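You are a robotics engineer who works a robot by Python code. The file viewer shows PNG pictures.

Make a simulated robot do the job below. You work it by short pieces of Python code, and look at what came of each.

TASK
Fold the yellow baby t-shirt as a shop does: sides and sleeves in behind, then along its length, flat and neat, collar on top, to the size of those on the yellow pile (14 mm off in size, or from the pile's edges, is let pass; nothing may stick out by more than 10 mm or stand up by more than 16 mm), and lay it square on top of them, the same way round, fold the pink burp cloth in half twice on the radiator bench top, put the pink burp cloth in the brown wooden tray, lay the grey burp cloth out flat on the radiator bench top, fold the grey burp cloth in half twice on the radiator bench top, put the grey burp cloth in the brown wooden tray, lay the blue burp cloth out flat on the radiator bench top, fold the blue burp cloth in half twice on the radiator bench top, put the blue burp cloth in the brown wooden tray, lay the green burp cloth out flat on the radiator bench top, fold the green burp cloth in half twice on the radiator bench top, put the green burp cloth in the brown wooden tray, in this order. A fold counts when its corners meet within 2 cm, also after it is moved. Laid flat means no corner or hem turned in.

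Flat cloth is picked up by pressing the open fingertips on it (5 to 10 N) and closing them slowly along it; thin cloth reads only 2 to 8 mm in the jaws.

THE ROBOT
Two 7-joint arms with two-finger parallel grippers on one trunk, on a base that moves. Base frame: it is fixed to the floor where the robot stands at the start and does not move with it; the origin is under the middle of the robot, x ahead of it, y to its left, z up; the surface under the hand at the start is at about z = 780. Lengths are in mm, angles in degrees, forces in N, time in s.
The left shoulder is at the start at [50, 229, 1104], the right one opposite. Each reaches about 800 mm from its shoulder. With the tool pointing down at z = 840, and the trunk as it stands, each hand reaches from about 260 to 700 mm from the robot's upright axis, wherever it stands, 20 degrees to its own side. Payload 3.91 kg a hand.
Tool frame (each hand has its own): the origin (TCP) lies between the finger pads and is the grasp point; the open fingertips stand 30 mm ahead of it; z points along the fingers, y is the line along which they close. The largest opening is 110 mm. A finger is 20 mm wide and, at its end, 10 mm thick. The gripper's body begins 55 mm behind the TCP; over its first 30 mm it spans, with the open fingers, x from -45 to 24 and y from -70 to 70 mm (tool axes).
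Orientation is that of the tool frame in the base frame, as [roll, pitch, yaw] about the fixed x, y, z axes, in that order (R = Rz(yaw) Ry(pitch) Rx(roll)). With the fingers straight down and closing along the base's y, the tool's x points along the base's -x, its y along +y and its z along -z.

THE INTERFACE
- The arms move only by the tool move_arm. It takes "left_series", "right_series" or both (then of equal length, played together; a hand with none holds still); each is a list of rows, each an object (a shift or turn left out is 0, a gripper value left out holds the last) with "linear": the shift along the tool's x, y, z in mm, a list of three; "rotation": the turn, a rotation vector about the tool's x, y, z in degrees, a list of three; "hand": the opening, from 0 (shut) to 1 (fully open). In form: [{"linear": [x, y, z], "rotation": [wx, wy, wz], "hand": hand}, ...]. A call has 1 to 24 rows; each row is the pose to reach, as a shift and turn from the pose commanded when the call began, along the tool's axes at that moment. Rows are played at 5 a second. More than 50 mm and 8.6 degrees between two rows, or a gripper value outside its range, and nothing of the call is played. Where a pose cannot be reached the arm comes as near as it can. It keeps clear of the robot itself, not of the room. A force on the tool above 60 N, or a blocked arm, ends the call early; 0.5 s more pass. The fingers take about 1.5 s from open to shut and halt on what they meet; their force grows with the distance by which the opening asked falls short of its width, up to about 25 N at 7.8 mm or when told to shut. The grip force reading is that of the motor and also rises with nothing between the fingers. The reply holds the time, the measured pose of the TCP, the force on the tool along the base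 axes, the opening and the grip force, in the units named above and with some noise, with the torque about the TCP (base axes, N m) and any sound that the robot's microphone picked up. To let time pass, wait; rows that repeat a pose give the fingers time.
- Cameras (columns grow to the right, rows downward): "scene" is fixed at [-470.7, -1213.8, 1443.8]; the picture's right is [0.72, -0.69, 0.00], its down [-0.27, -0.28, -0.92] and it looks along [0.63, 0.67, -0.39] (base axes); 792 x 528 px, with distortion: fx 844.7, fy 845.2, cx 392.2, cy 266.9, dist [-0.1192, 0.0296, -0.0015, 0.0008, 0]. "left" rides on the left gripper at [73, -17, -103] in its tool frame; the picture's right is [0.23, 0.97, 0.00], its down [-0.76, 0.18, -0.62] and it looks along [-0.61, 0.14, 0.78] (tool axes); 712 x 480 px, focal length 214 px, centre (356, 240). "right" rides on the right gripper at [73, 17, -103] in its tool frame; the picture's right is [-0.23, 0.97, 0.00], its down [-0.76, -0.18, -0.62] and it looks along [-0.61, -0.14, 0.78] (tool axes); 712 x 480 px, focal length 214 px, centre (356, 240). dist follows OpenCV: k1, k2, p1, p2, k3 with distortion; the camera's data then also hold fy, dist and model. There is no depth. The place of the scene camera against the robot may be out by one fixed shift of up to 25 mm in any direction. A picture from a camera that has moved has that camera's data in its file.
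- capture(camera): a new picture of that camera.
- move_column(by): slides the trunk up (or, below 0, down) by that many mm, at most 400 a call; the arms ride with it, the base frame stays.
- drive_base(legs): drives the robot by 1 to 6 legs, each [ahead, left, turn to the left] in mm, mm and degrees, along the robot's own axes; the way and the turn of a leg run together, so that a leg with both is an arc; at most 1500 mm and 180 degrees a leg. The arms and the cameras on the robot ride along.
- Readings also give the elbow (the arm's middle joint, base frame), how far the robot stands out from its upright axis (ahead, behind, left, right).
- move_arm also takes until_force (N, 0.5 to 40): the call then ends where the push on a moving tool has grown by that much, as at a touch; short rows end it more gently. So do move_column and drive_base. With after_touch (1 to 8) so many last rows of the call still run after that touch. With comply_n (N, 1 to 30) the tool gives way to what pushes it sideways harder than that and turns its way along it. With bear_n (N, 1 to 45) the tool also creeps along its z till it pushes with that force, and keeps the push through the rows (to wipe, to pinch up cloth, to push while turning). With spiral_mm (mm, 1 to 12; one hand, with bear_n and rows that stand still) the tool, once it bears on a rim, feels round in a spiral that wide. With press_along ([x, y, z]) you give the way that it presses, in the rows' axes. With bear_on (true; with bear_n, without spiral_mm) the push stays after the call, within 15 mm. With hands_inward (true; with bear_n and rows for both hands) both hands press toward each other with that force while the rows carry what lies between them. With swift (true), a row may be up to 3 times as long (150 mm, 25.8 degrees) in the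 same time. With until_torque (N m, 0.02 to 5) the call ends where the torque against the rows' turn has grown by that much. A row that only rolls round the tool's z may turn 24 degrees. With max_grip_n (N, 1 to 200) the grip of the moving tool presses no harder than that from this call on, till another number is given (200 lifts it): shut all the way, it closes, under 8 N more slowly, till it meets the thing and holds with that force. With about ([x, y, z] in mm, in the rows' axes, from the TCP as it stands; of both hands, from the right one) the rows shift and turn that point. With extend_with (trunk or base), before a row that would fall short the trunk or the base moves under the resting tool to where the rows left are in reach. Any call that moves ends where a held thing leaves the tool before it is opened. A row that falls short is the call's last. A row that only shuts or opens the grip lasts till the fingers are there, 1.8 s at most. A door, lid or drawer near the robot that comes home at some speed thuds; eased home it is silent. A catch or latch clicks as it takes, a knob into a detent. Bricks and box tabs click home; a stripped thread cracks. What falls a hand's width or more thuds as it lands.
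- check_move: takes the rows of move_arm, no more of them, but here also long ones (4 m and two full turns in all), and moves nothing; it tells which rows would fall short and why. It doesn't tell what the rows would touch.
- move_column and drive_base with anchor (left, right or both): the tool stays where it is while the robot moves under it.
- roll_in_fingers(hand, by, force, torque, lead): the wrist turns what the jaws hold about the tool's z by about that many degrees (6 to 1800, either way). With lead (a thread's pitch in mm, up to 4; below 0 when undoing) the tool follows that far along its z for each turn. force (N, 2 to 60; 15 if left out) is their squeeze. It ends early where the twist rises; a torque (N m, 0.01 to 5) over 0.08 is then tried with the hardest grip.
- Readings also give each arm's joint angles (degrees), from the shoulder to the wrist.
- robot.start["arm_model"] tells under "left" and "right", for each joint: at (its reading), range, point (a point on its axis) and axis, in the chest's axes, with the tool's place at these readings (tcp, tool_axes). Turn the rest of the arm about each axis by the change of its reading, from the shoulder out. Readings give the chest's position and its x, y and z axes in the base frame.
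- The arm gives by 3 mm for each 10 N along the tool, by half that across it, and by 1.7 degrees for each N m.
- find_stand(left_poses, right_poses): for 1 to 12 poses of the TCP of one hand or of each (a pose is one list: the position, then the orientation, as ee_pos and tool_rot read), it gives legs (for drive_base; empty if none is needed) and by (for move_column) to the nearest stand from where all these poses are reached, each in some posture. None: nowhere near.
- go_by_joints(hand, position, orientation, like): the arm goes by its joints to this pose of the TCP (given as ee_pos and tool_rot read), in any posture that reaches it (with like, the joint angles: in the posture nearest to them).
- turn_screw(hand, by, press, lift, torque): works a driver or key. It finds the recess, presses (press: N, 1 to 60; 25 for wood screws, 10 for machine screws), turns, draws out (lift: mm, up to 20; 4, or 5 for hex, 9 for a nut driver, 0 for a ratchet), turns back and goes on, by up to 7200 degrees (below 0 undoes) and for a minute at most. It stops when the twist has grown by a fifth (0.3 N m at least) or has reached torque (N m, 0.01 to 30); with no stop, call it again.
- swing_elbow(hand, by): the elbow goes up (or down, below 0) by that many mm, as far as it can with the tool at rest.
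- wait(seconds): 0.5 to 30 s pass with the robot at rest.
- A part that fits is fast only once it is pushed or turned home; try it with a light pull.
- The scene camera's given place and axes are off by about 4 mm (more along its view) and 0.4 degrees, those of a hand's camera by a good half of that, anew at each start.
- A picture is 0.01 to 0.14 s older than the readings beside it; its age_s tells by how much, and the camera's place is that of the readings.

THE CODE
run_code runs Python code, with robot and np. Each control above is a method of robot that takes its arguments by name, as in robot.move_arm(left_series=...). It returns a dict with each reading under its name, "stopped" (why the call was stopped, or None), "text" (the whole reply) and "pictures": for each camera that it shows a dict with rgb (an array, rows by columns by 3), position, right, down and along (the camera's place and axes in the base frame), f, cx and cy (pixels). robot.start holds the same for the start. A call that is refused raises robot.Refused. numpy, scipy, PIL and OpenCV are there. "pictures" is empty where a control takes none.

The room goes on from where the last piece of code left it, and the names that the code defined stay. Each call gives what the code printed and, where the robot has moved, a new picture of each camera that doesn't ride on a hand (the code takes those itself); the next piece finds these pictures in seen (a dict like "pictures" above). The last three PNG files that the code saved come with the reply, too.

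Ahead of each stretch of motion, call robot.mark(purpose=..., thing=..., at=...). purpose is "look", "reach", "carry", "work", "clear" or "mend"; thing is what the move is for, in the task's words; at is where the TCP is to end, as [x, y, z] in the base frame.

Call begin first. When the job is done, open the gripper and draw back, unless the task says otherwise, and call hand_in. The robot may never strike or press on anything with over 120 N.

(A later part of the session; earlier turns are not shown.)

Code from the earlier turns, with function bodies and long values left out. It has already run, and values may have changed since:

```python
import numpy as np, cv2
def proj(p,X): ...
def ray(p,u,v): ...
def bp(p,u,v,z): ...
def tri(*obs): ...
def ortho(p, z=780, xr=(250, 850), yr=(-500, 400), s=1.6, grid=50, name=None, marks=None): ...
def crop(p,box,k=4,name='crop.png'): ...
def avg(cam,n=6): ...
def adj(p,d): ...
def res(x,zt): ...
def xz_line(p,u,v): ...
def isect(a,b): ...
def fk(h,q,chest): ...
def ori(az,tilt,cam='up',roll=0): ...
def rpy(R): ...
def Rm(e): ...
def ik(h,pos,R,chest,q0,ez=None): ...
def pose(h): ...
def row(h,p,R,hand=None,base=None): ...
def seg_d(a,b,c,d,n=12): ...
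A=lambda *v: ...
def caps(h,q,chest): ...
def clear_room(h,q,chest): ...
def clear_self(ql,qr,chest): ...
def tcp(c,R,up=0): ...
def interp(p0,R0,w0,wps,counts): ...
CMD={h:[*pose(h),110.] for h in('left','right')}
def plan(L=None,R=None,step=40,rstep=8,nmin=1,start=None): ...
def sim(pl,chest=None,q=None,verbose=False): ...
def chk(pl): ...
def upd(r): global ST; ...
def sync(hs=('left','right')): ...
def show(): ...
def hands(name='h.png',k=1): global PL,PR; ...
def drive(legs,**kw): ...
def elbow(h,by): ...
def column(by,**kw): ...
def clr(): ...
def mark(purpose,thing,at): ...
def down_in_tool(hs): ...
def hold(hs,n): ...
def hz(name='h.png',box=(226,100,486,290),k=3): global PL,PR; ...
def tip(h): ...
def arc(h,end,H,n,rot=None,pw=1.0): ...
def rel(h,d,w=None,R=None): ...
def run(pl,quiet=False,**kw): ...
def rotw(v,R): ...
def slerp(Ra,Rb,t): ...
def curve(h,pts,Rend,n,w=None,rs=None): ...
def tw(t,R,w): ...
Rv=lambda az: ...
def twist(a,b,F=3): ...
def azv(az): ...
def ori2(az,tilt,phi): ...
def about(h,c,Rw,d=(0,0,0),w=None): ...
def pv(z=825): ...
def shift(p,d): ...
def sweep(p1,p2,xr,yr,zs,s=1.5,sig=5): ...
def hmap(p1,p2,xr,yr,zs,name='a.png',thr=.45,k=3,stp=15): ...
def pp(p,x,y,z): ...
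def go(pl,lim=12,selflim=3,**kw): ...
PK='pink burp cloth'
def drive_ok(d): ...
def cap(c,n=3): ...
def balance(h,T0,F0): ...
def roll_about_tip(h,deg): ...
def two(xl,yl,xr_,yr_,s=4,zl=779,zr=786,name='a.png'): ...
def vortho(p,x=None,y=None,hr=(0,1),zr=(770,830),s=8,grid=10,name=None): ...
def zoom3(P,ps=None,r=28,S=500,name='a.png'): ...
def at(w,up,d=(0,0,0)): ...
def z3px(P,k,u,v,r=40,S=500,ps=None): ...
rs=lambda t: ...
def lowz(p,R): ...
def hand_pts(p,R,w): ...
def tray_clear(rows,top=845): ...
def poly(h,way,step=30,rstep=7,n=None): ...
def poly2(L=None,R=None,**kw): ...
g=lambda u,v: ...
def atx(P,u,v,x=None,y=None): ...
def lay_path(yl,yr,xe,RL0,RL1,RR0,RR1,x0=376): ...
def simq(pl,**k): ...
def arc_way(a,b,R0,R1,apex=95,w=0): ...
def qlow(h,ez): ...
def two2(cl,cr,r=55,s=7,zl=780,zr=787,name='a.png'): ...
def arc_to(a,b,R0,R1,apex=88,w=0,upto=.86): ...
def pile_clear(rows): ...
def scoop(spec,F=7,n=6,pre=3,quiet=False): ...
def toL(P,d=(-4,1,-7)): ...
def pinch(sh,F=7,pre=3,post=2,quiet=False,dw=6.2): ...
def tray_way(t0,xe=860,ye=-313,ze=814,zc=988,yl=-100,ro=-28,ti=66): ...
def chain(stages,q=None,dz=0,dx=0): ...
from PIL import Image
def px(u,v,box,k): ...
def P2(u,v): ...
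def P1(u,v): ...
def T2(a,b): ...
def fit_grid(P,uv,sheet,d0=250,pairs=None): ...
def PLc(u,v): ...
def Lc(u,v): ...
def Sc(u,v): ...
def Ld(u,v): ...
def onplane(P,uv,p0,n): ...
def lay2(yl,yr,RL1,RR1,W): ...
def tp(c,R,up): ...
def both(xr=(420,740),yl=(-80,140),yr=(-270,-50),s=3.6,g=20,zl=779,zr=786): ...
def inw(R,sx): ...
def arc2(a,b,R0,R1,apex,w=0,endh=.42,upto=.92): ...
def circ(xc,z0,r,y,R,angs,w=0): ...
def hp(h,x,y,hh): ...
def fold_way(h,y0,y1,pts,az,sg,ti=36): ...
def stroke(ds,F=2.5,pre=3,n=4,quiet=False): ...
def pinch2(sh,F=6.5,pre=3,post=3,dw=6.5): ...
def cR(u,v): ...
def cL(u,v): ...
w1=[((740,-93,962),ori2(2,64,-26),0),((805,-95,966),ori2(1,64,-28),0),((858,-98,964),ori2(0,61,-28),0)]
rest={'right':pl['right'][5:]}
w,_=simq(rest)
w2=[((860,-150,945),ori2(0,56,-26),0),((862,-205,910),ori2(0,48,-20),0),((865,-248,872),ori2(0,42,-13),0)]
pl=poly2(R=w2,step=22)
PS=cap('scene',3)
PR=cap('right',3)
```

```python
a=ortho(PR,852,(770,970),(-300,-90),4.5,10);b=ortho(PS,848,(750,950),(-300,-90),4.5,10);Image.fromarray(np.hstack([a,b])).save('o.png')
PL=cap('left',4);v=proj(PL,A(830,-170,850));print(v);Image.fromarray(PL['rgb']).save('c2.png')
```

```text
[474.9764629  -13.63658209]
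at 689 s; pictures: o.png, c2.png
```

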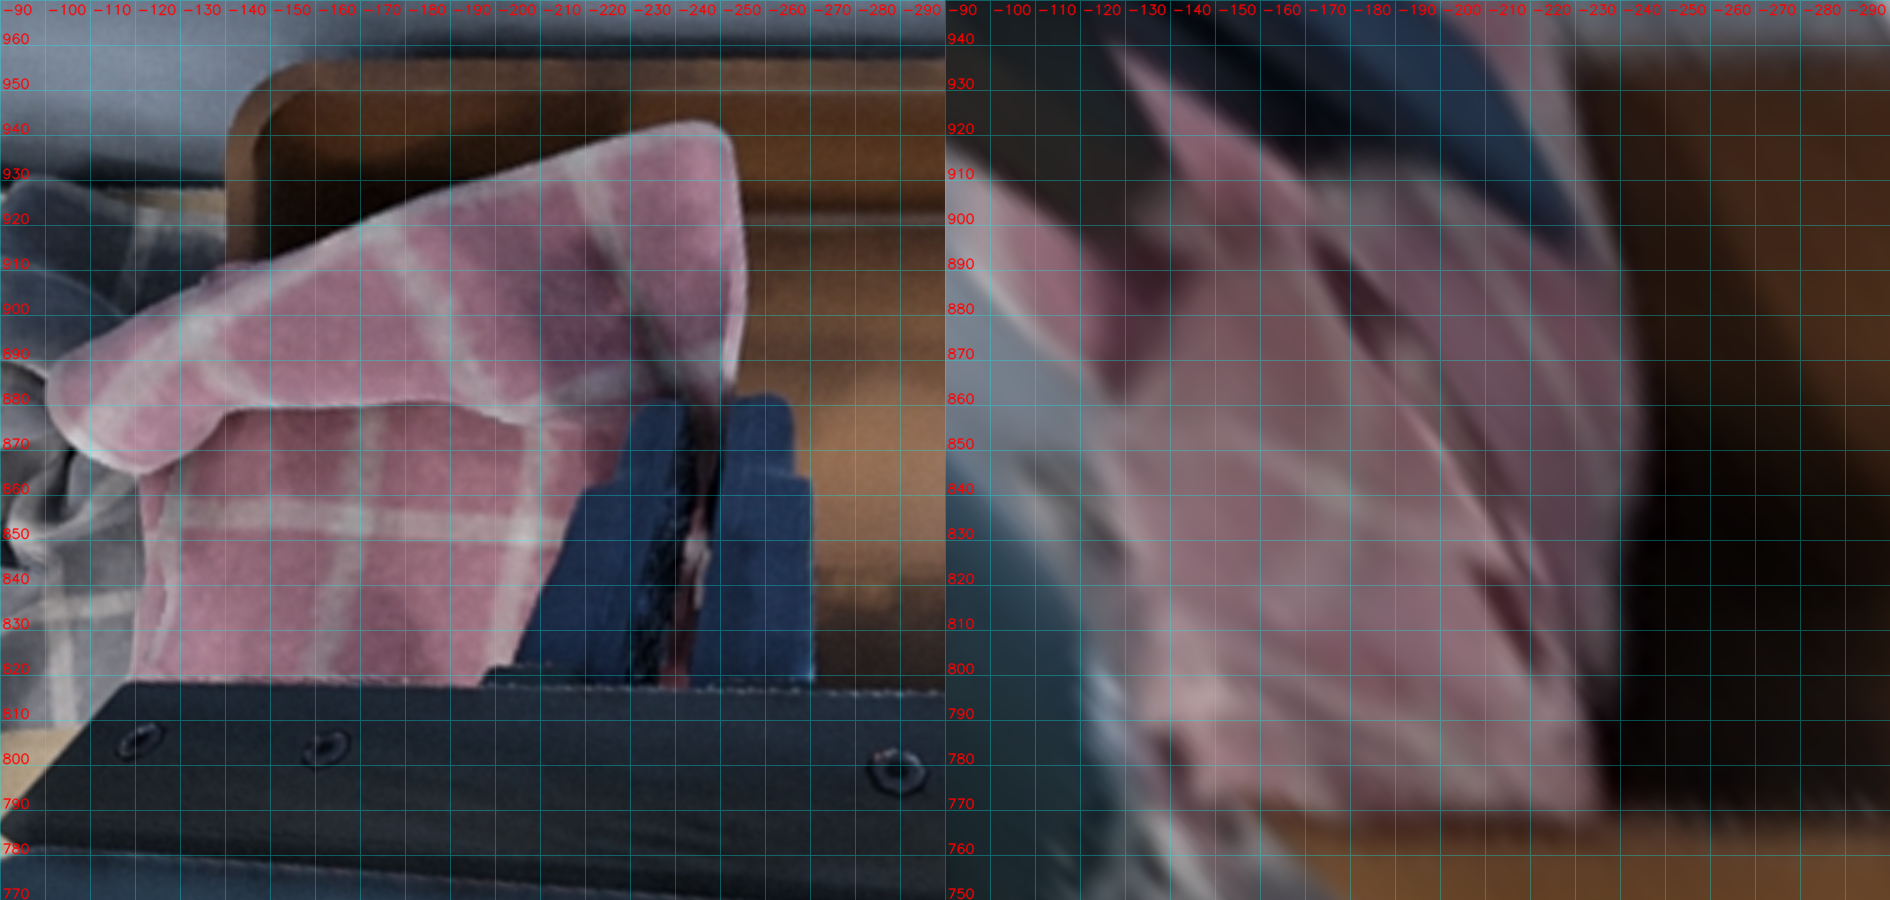

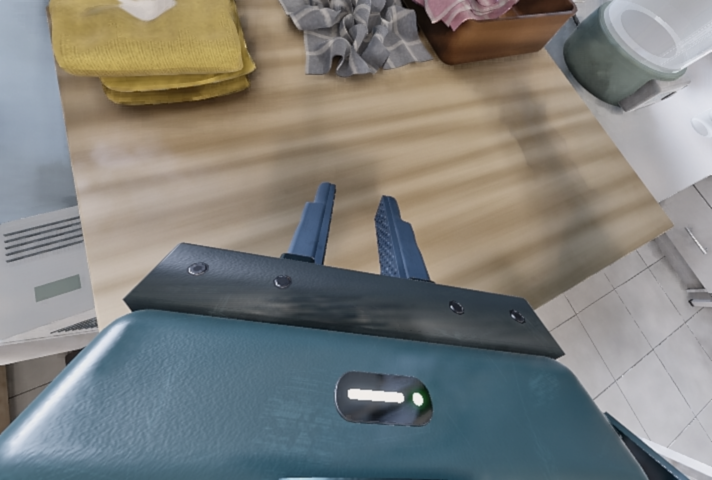

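```python
w3=[((868,-275,850),ori2(0,34,-8),0),((869,-303,826),ori2(0,32,-3),0),((869,-317,812),ori2(0,33,0),0)]
pl=poly2(R=w3,step=18);print(tray_clear(pl['right']));go(pl)
PS=cap('scene',3);PR=cap('right',4);crop(PR,(130,70,480,300),4,'c2.png')
```

```text
(np.float64(13.8), 5, [785.0, -247.0, 859.0])
{'right': (39, 'wrist', 'rstrut'), 'self': (333, 'fing', 'body')}
  reply: ['stops so far: 1']
t 691.1 stopped None base [103.1, -90.6, 0.2] chest [104.7, -90.6, 1024.3]
  left [556.7, 129.8, 887.2] [-179.7, -54.7, -30.7] F [0.1, 0.0, 0.0] w 30.0 g 0.0 elb [230.0, 439.0, 998.1] q [66, 78, -71, 133, -125, 42, 37] err [0.3 0.  0. ]
  right [852.7, -317.4, 838.5] [-179.9, -33.1, 0.1] F [0.1, -0.5, 0.1] w 7.2 g 17.9 elb [456.9, -389.9, 1003.9] q [86, 17, -85, 35, -107, 58, 21] err [ 0.  -0.4  1.3]
[(109, 'cam', 'bar'), (37, 'wrist', 'rstrut')] (348, 'upper', 'upper')
at 691 s; pictures: scene, c2.png
```

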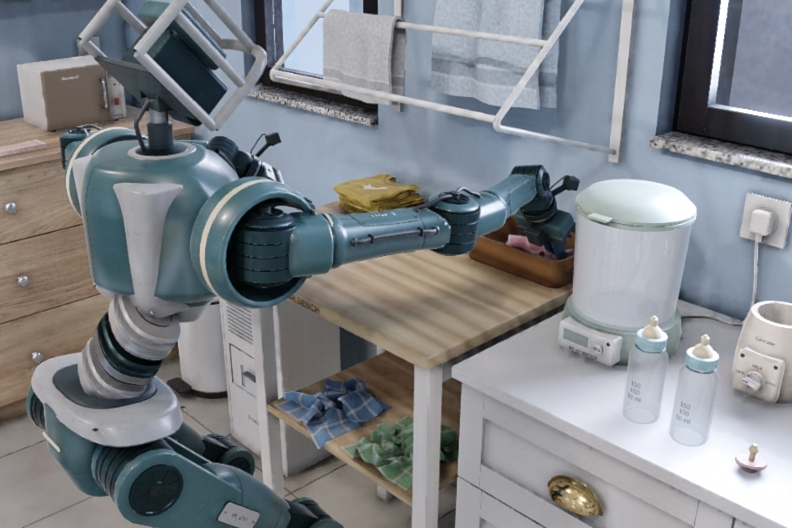

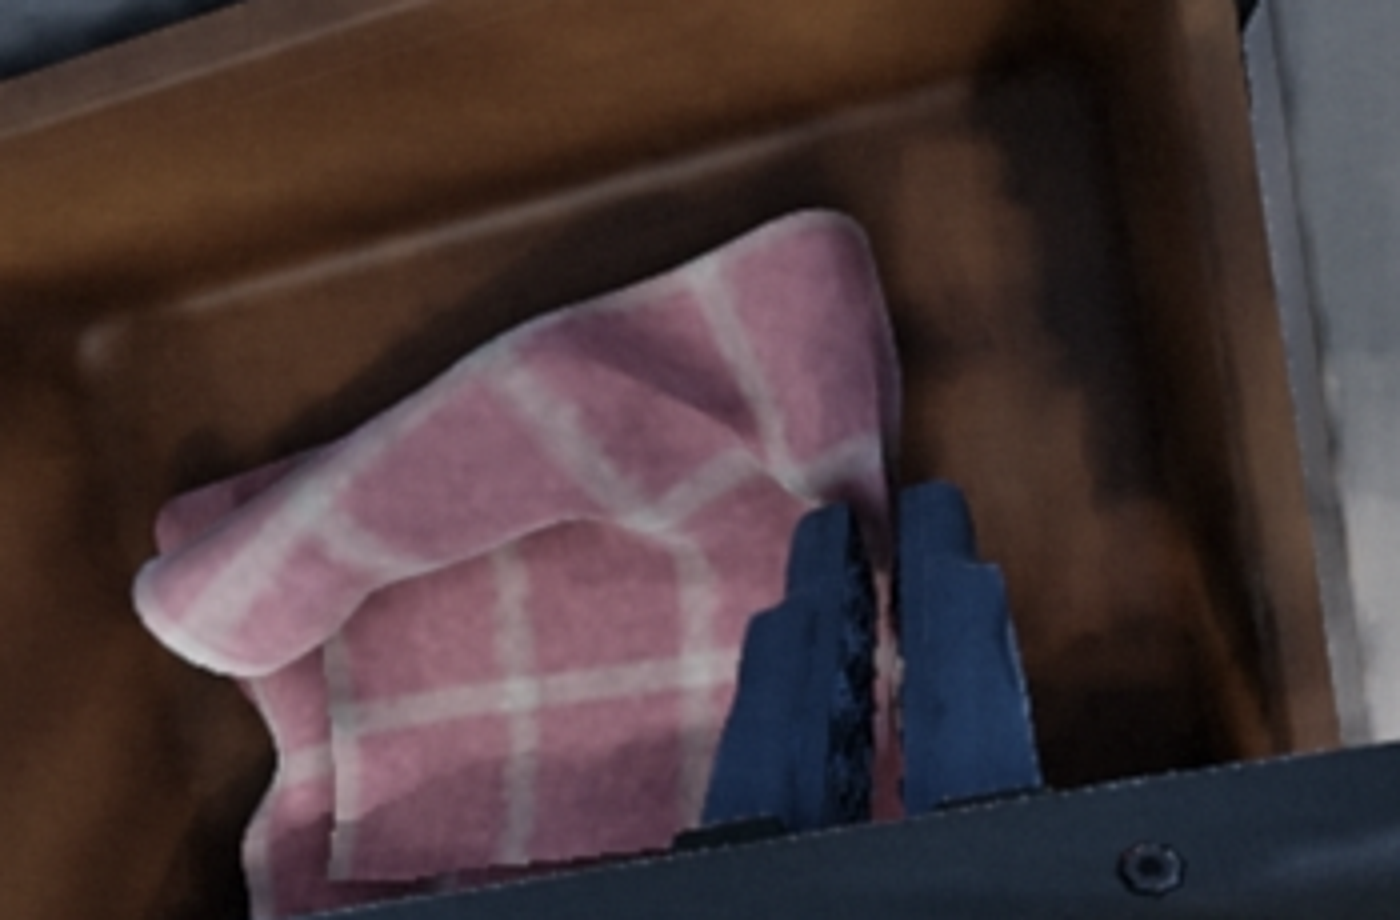

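```python
R=CMD['right'][1];t=tip('right');mark('clear',PK,(830,-235,880))
run({'right':[(CMD['right'][0]+A(0,dy,dz),R,w) for w,dy,dz in((18,-2,0),(26,-5,1),(26,-5,3))]},quiet=True)
way=[((858,-322,838),ori2(0,33,0),26),((848,-295,862),ori2(0,33,0),26),((850,-245,858),ori2(0,33,0),34)]
pl={'right':poly('right',way)};print(tray_clear(pl['right']));go(pl)
PR0=PR;PR=cap('right',5);crop(PR,(230,90,560,320),4,'c.png');ortho(PR,799,(790,970),(-375,-135),5,20,'o.png')
```

```text
reply: ['stops so far: 1']
(np.float64(22.0), 0, [840.0, -346.0, 847.0])
{'right': (16, 'wrist', 'rstrut'), 'self': (329, 'fing', 'body')}
  reply: ['stops so far: 1']
t 693.2 stopped None base [103.1, -90.6, 0.2] chest [104.7, -90.8, 1024.3]
  left [556.7, 129.6, 887.2] [-179.7, -54.7, -30.7] F [0.1, -0.5, -0.1] w 30.0 g 0.1 elb [230.0, 439.0, 998.1] q [66, 78, -71, 133, -125, 42, 37] err [ 0.3 -0.2  0. ]
  right [834.2, -245.3, 884.0] [179.9, -33.0, 0.0] F [0.1, -0.8, 0.2] w 34.0 g 0.0 elb [460.1, -376.0, 1027.9] q [90, 14, -86, 44, -110, 65, 33] err [ 0.5 -0.3  0.8]
[(109, 'cam', 'bar'), (47, 'fore', 'bar')] (331, 'fing', 'body')
at 693 s; pictures: scene, c.png, o.png
```

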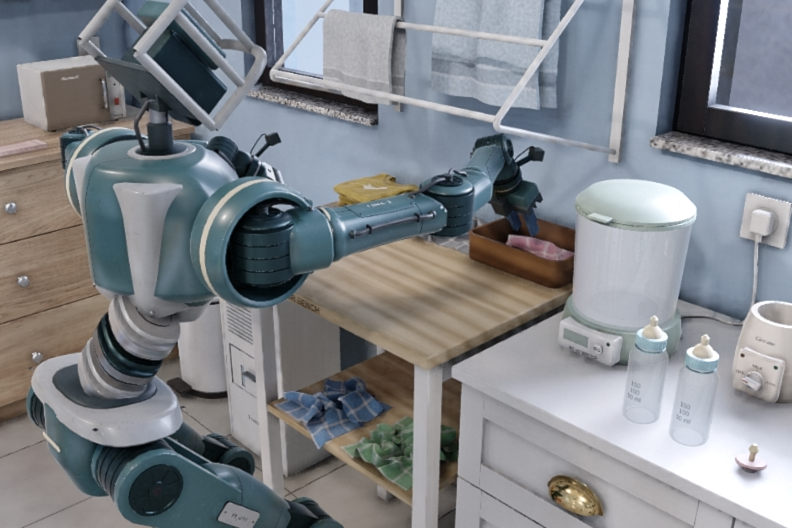

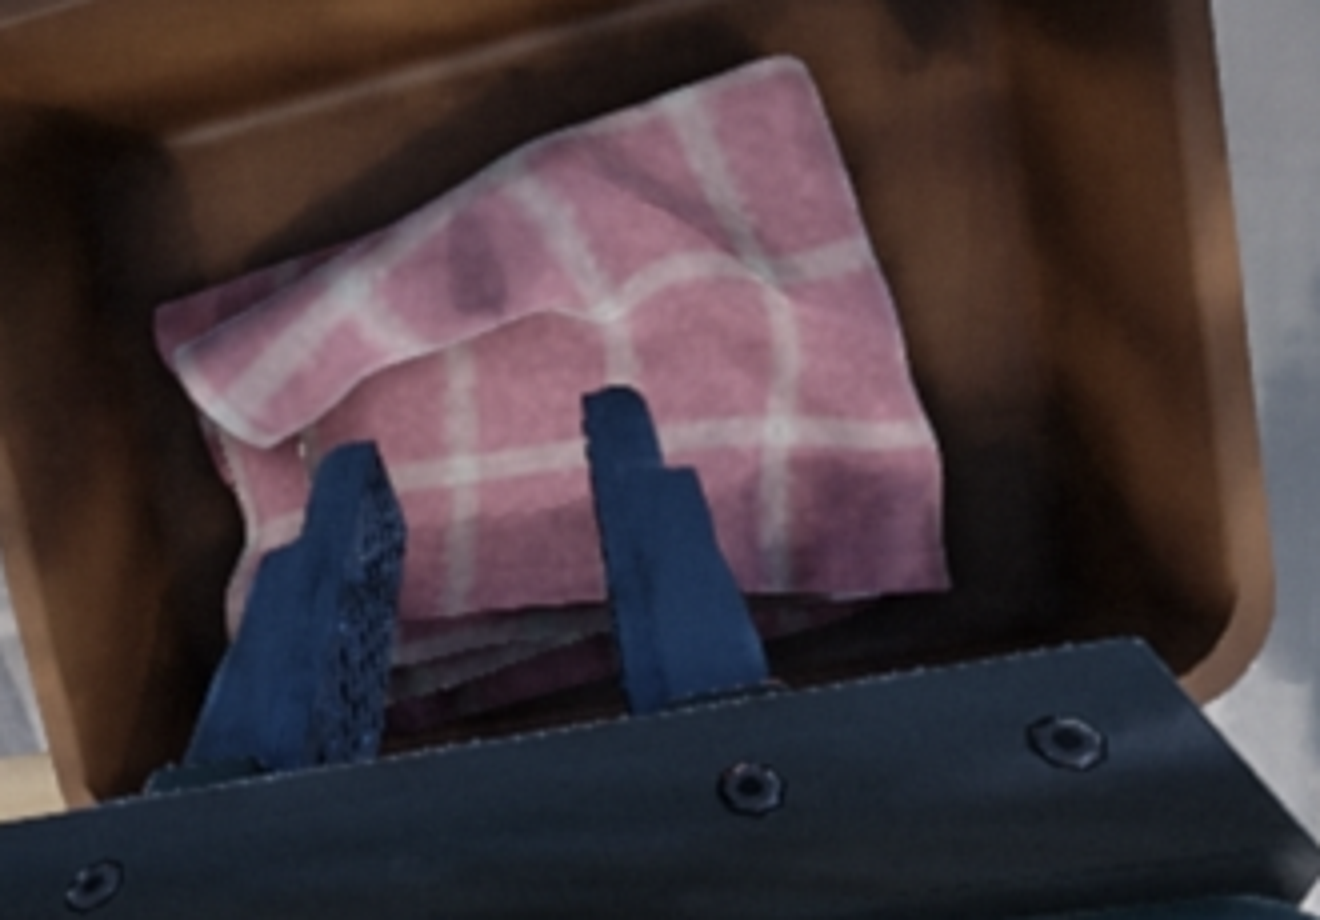

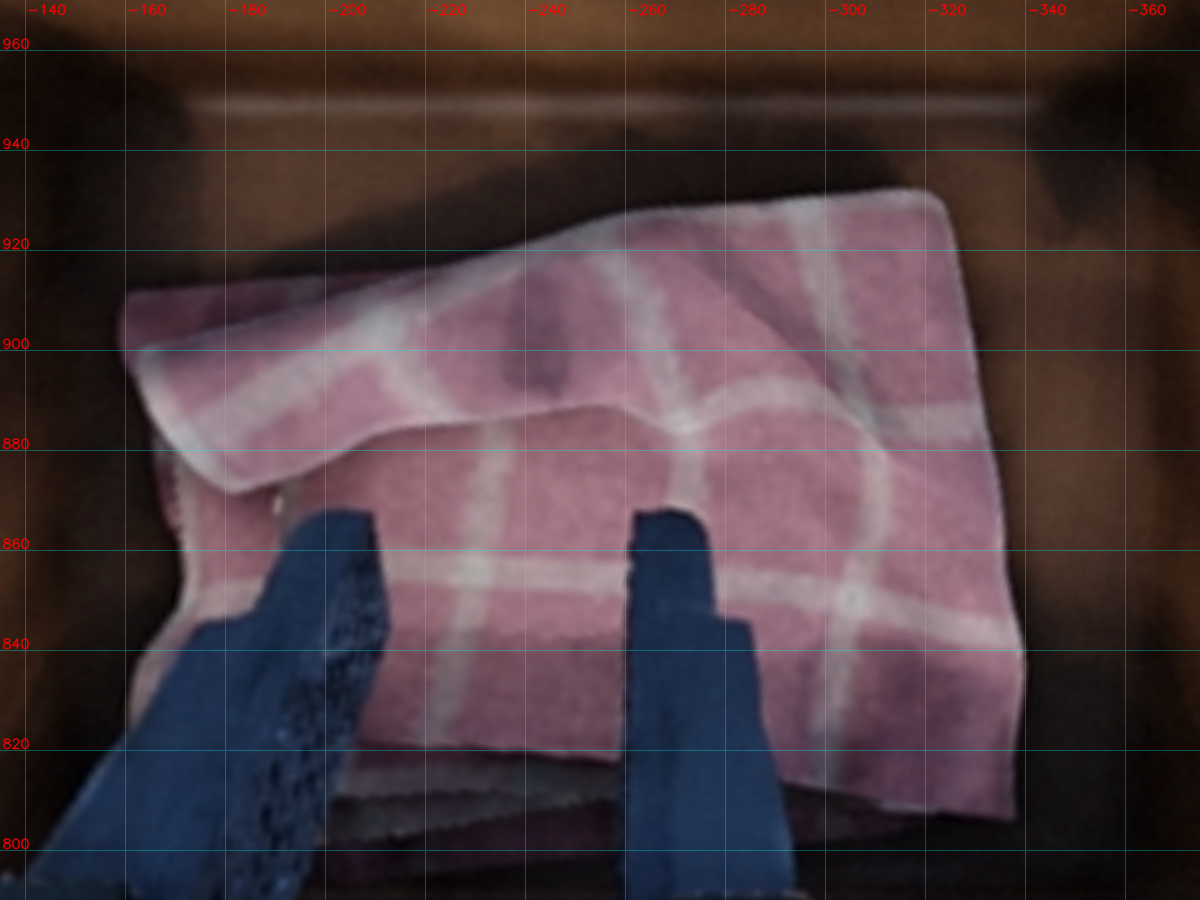

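```python
mark('mend',PK,(897,-205,830));drive([[14,48,0]])
Rf=ori2(0,44,0)
way=[((862,-200,842),ori2(0,38,0),34),((868,-203,824),ori2(0,41,0),34),((892,-203,823),Rf,34),((912,-203,815),Rf,34),((920,-203,809),Rf,34)]
pl={'right':poly('right',way,step=12)};print(tray_clear(pl['right']));go(pl)
PR=cap('right',3);crop(PR,(230,90,560,320),4,'c.png')
```

```text
t 694.5 stopped None base [117.9, -45.1, 0.3] chest [118.0, -43.0, 1024.1]
  left [569.9, 177.3, 887.2] [-179.7, -54.7, -30.6] F [-0.3, 0.0, -0.1] w 30.0 g 0.1 elb [243.1, 486.1, 998.0] q [66, 78, -71, 133, -125, 42, 37] err [0. 0. 0.]
  right [847.1, -197.8, 884.2] [-180.0, -33.0, 0.0] F [0.2, -0.6, 0.3] w 34.0 g 0.1 elb [473.9, -329.9, 1028.0] q [91, 14, -86, 44, -110, 65, 33] err [0. 0. 0.]
(np.float64(0.0), 7, [829.0, -133.0, 839.0])
{'right': (60, 'fore', 'bar'), 'self': (323, 'fing', 'body')}
  reply: ['stops so far: 1']
t 696.5 stopped None base [118.0, -44.8, 0.3] chest [118.0, -43.0, 1024.2]
  left [569.9, 177.1, 887.4] [-179.7, -54.7, -30.7] F [-0.1, -0.3, 0.0] w 30.0 g 0.2 elb [243.1, 486.1, 998.0] q [66, 78, -71, 133, -125, 42, 37] err [ 0.  -0.2  0.2]
  right [898.7, -202.7, 830.9] [180.0, -43.8, 0.1] F [0.1, -0.8, 0.5] w 34.0 g 0.0 elb [477.0, -279.1, 991.8] q [84, 5, -86, 24, -114, 45, 26] err [-0.5  0.3  0.3]
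[(102, 'cam', 'lstrut'), (99, 'fore', 'bar')] (348, 'fing', 'fore')
at 696 s; pictures: scene, c.png
```

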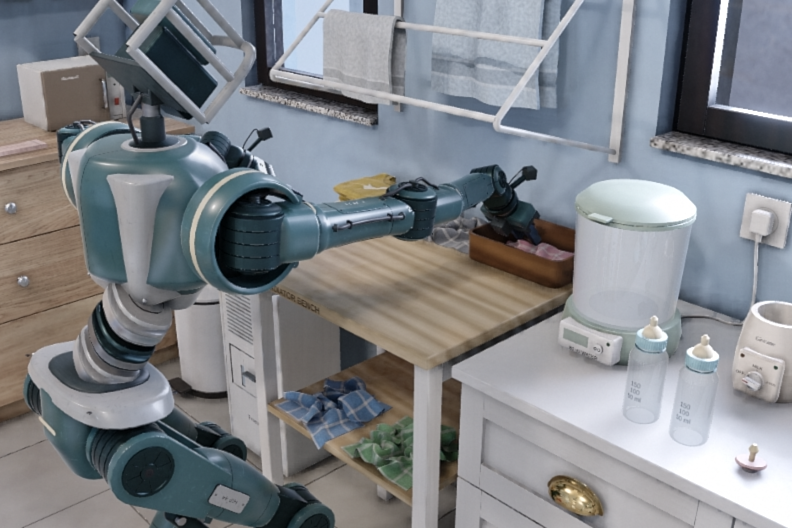

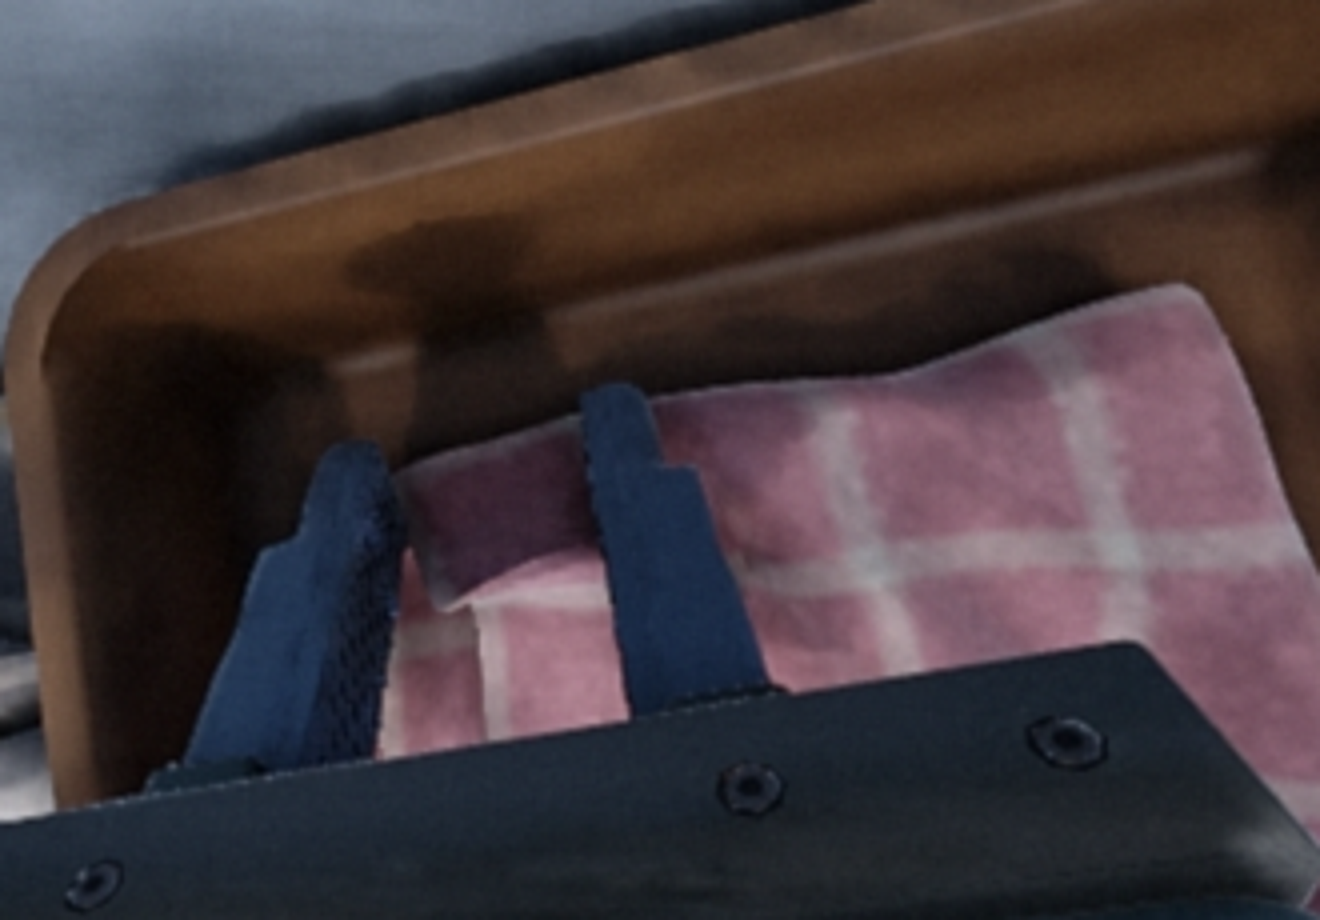

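```python
def gt(pl,lim=6,**kw):
    c=tray_clear(pl['right'][1:] if kw.pop('skip',0) else pl['right']);print('tray',c)
    if c[0]<lim: raise RuntimeError('tray')
    return go(pl,**kw)
Rv=ori2(0,22,0)
way=[((918,-205,826),Rf,34),((895,-200,858),ori2(0,38,0),40),((835,-180,862),Rv,56)]
pl={'right':poly('right',way,step=20)};gt(pl,lim=3)
PR=cap('right',6);crop(PR,(260,90,560,320),4,'c.png');ortho(PR,796,(780,960),(-350,-135),5.5,10,'o.png')
```

```text
tray (np.float64(10.8), 0, [827.0, -135.0, 856.0])
{'right': (28, 'wrist', 'towel'), 'self': (313, 'fing', 'body')}
  reply: ['stops so far: 1']
t 698.4 stopped None base [118.0, -44.8, 0.3] chest [118.0, -43.0, 1024.1]
  left [569.9, 177.2, 887.3] [-179.7, -54.7, -30.7] F [-0.1, -0.4, 0.1] w 30.0 g 0.0 elb [243.1, 486.1, 998.0] q [66, 78, -71, 133, -125, 42, 37] err [ 0.  -0.1  0.1]
  right [823.3, -180.5, 890.4] [179.9, -21.8, 0.0] F [0.6, -0.5, -0.1] w 56.0 g 0.1 elb [478.0, -299.1, 1038.0] q [92, 9, -84, 36, -104, 76, 28] err [-0.5 -0.5  0.6]
[(102, 'cam', 'lstrut'), (27, 'wrist', 'towel')] (314, 'fing', 'body')
at 698 s; pictures: scene, c.png, o.png
```

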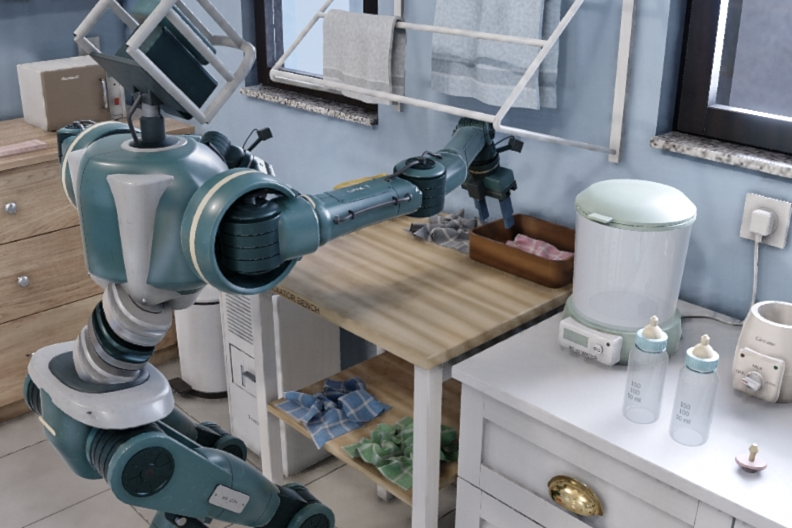

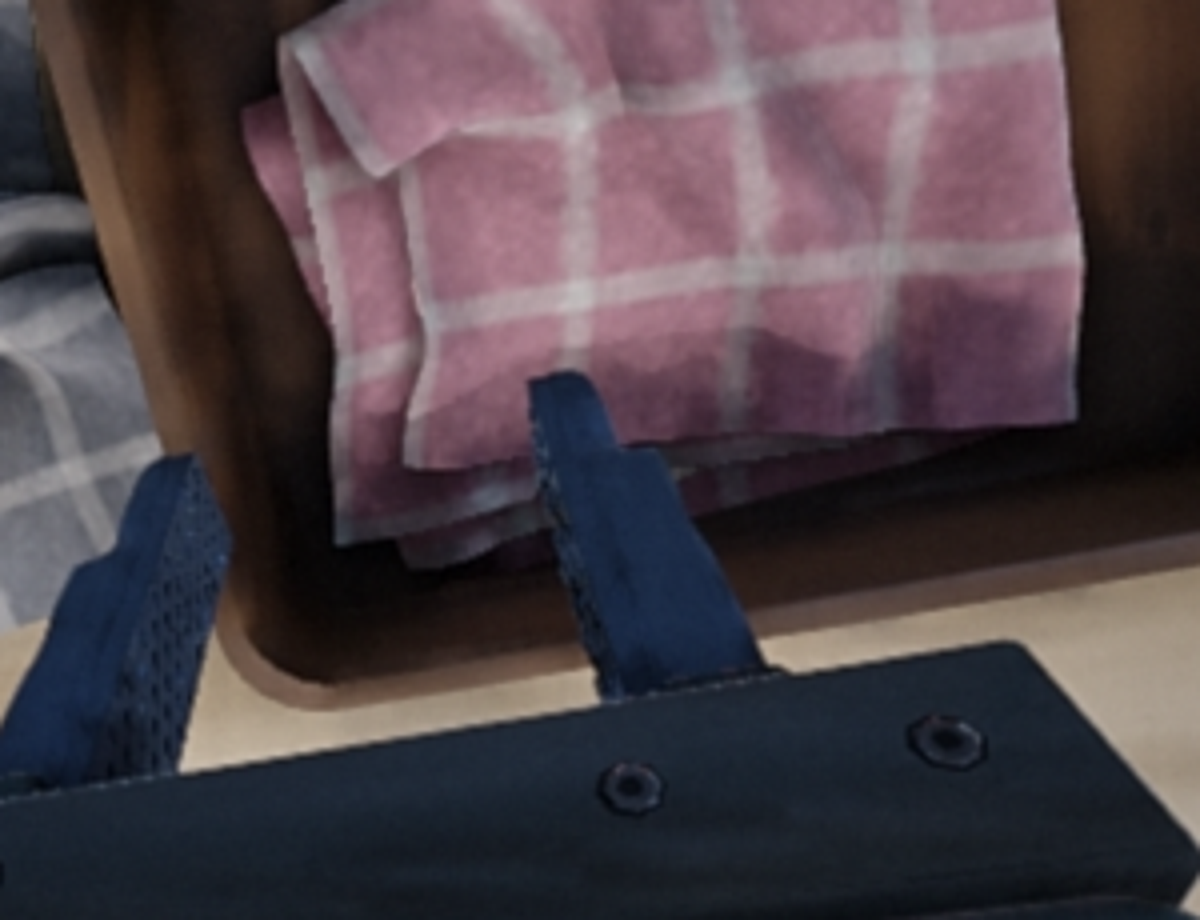

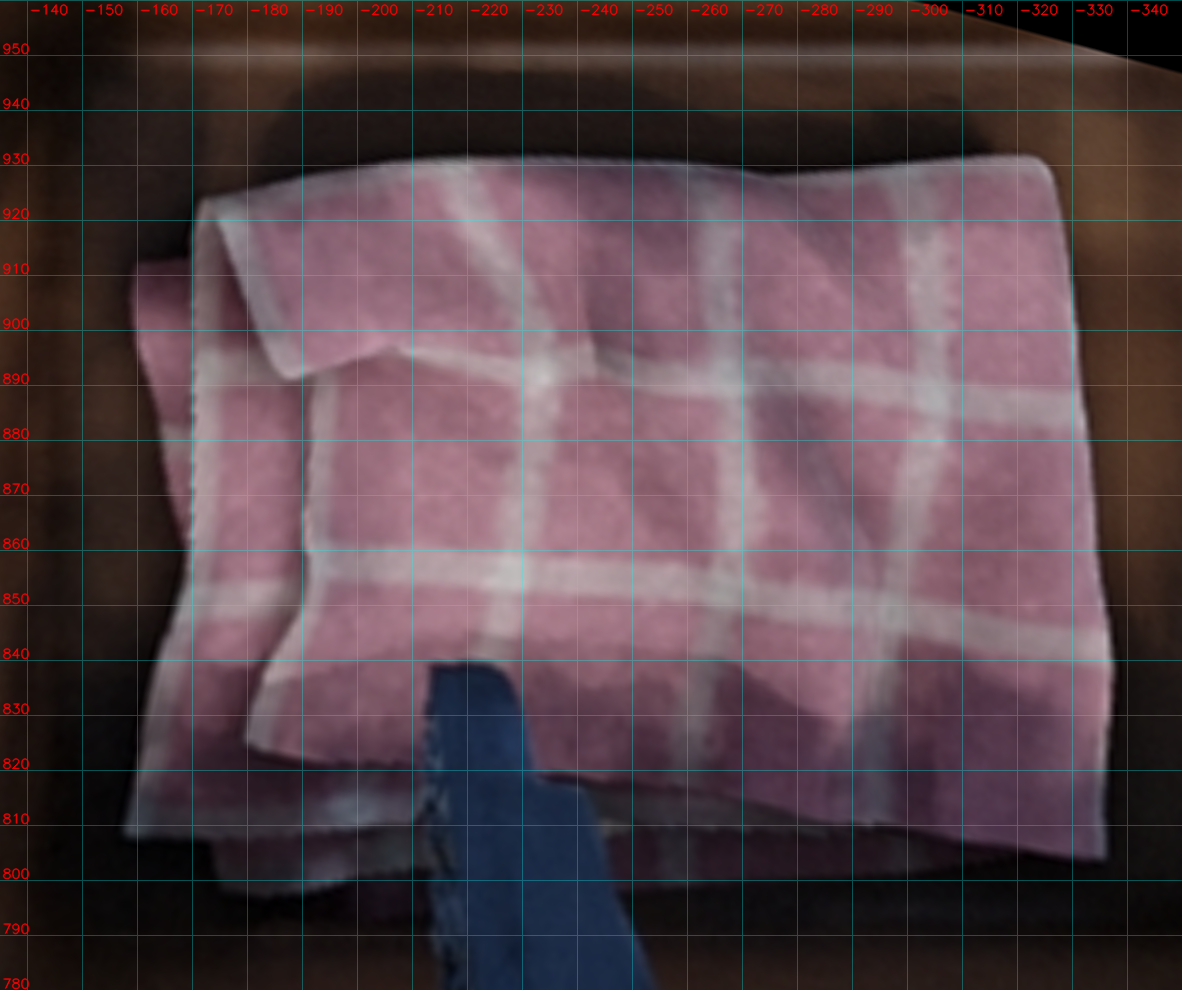

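```python
PR=cap('right',12);PR_c=PR
def bright(P,g=.55): 
    Q=dict(P);Q['rgb']=(255*(P['rgb']/255.)**g).astype('uint8');return Q
crop(bright(PR),(320,175,440,255),11,'c.png');ortho(bright(PR),793,(780,850),(-240,-145),12,10,'o.png');print(PR['position'])
```

```text
[ 852.30808 -199.82608 1012.76032]
at 698 s; pictures: c.png, o.png
```

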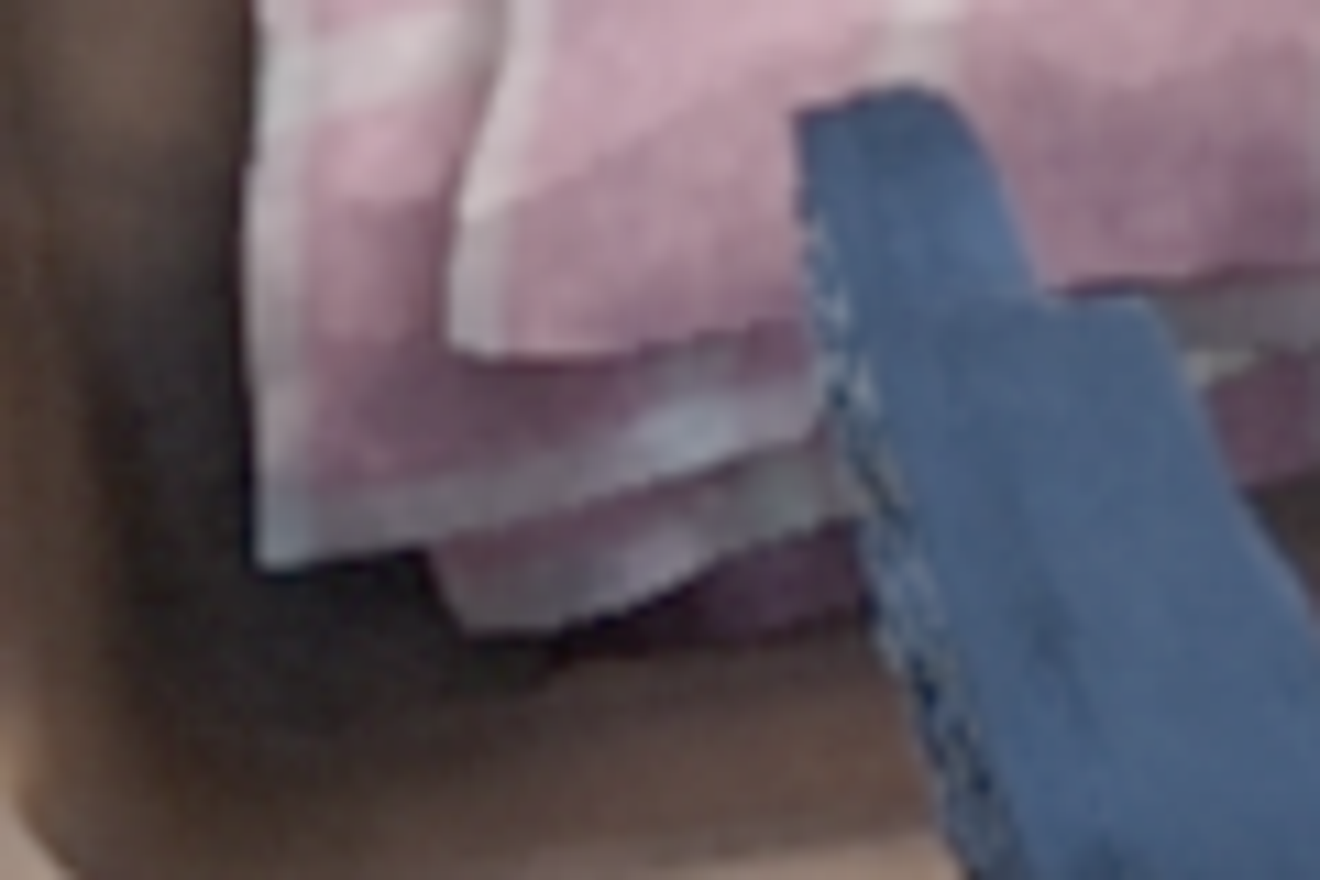

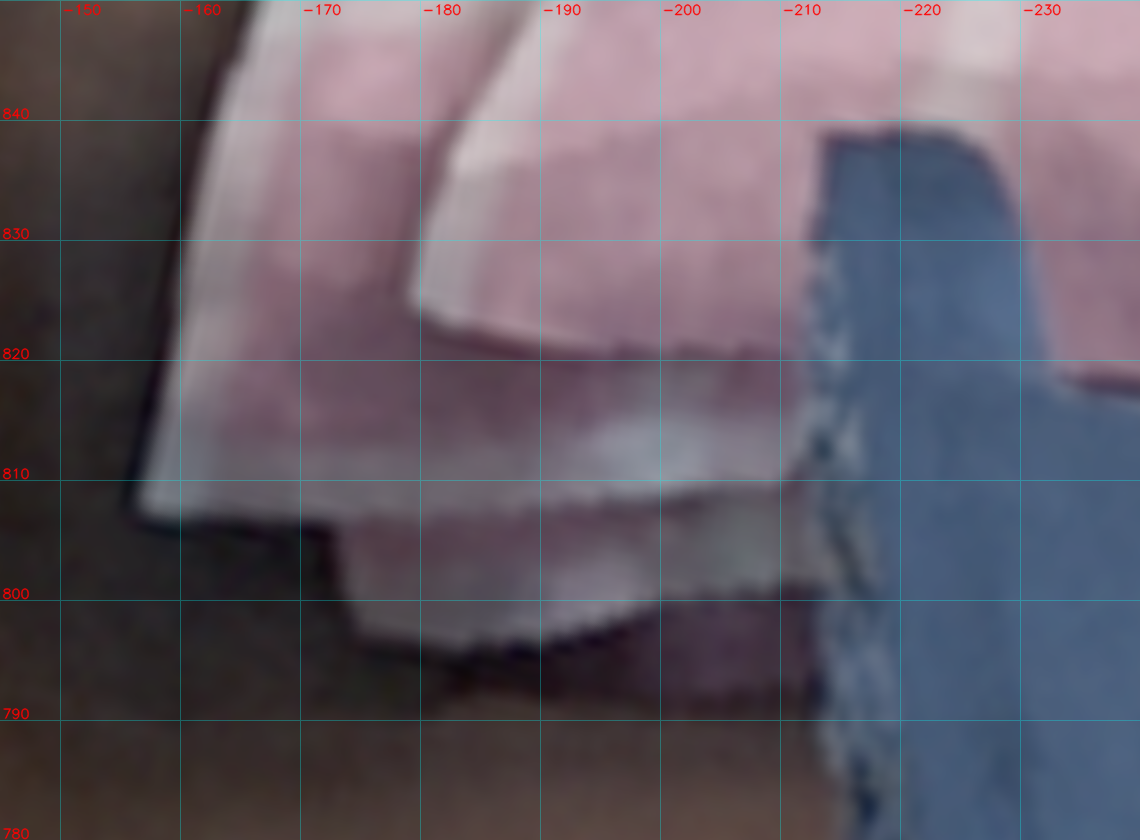

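```python
Rp=ori2(0,30,0)
way=[((860,-232,835),Rp,14),(tp((860,-240),Rp,17),Rp,14)]
pl={'right':poly('right',way,step=18)};mark('mend',PK,pl['right'][-1][0]+A(14,-16,0));gt(pl,quiet=True)
stroke({'right':(15,-16,0)},F=2,pre=4,n=4,quiet=True)
t=tip('right');way=[(t+A(0,0,22),Rp,20),((848,-198,852),Rv,50)]
pl={'right':poly('right',way,step=20)};gt(pl,lim=3,quiet=True)
PR=cap('right',10);ortho(bright(PR,.7),796,(780,960),(-370,-145),5.5,10,'o.png');crop(bright(PR),(300,150,440,270),9,'c.png')
```

```text
tray (np.float64(8.1), 5, [785.0, -170.0, 853.0])
{'right': (31, 'wrist', 'towel'), 'self': (329, 'fing', 'body')}
  reply: ['stops so far: 1']
  reply: ['stops so far: 1']
right contact z 793.7
tray (np.float64(20.3), 4, [839.0, -163.0, 848.0])
{'right': (25, 'wrist', 'towel'), 'self': (332, 'fing', 'body')}
  reply: ['stops so far: 1']
at 703 s; pictures: scene, o.png, c.png
```

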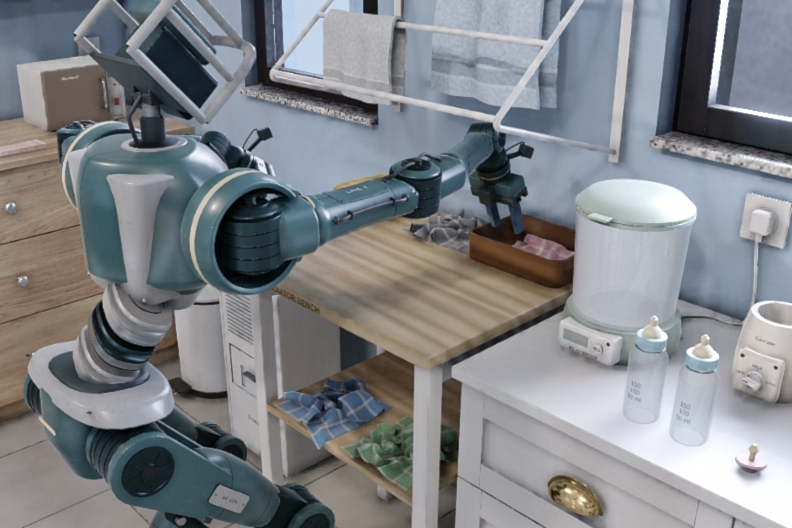

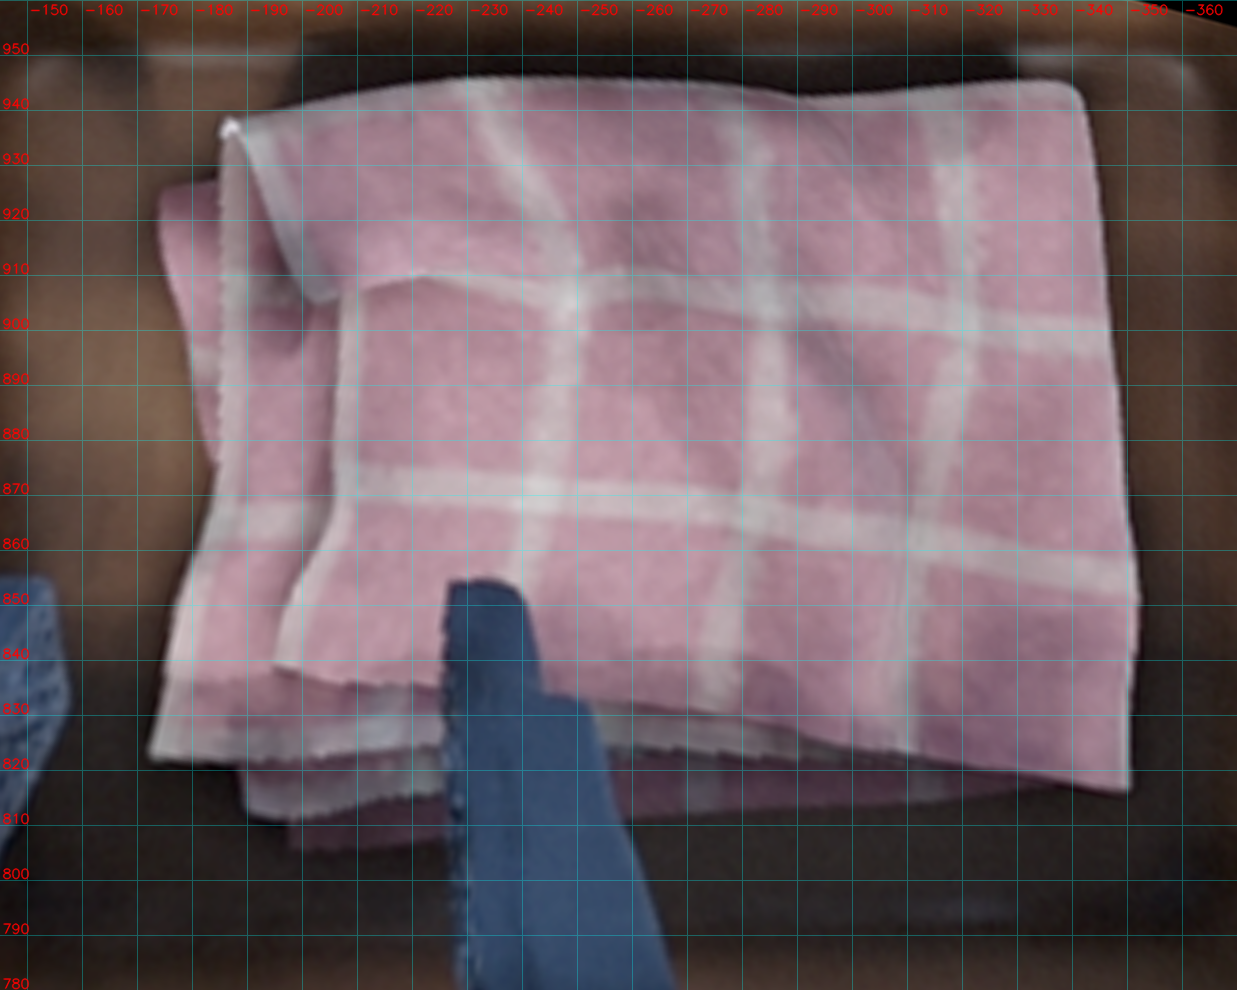

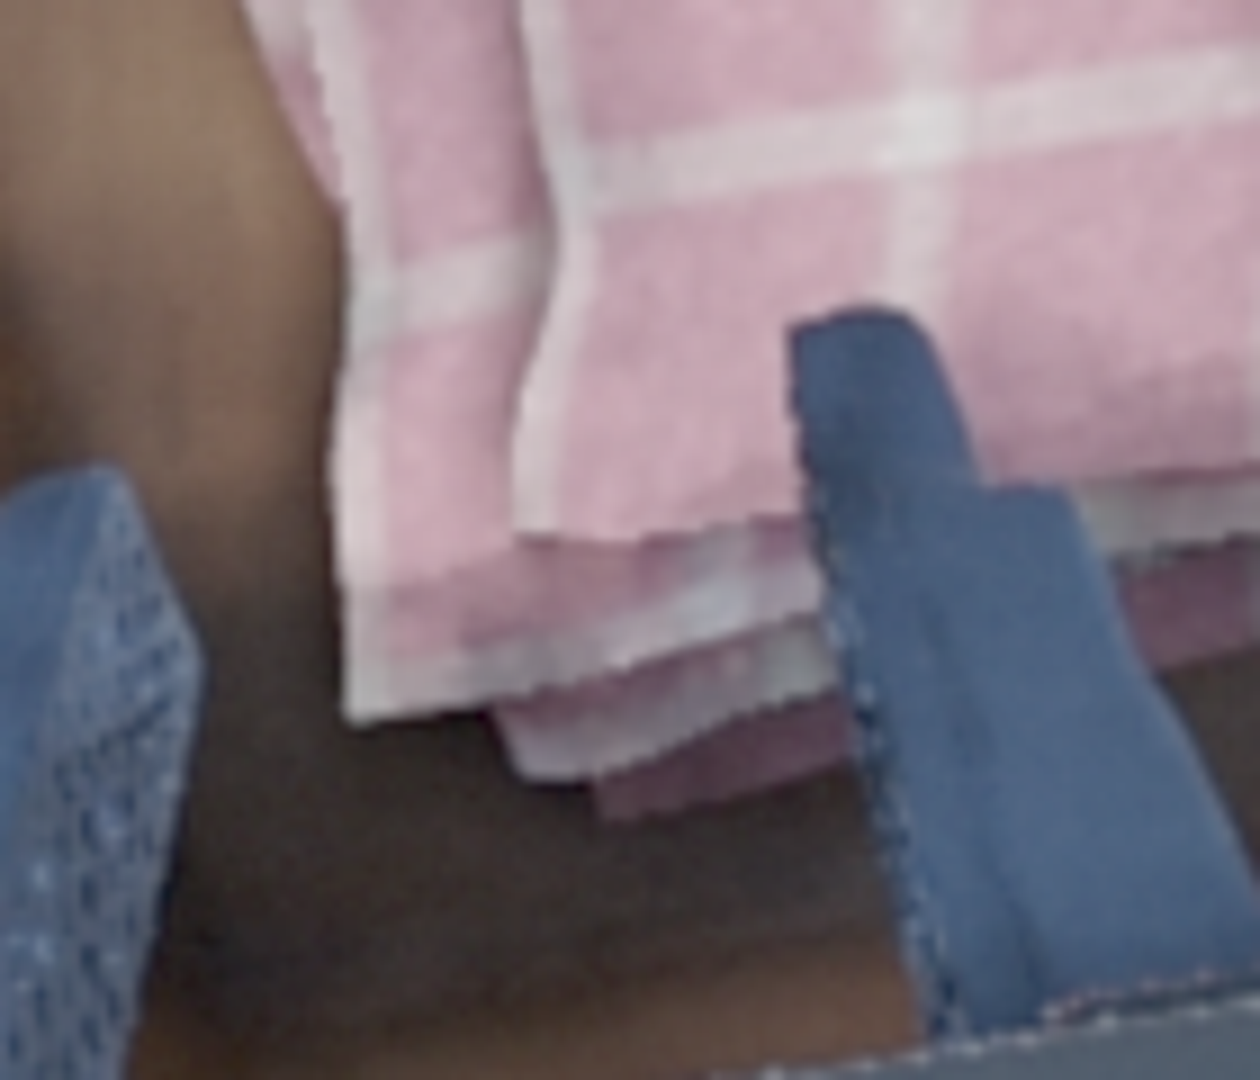

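```python
PR_d=PR
Rt=ori2(3,20,-1.5);c=(832,-177)
way=[(tp(c,Rt,40),Rt,21),(tp(c,Rt,22),Rt,21)]
pl={'right':poly('right',way,step=16)};print(tray_clear([(tcp(c,Rt,9),Rt,21)]),tray_clear([(tcp((819,-198),Rt,16),Rt,14)]));mark('mend',PK,tcp(c,Rt,10));gt(pl,quiet=True)
PR=cap('right',8);ortho(bright(PR,.7),795,(795,885),(-235,-145),10,10,'o.png')
```

```text
(np.float64(7.3), 0, [829.0, -150.0, 847.0]) (np.float64(1.8), 0, [799.0, -176.0, 843.0])
tray (np.float64(8.5), 3, [834.0, -151.0, 846.0])
{'right': (33, 'wrist', 'towel'), 'self': (304, 'fing', 'body')}
  reply: ['stops so far: 1']
at 704 s; pictures: scene, o.png
```

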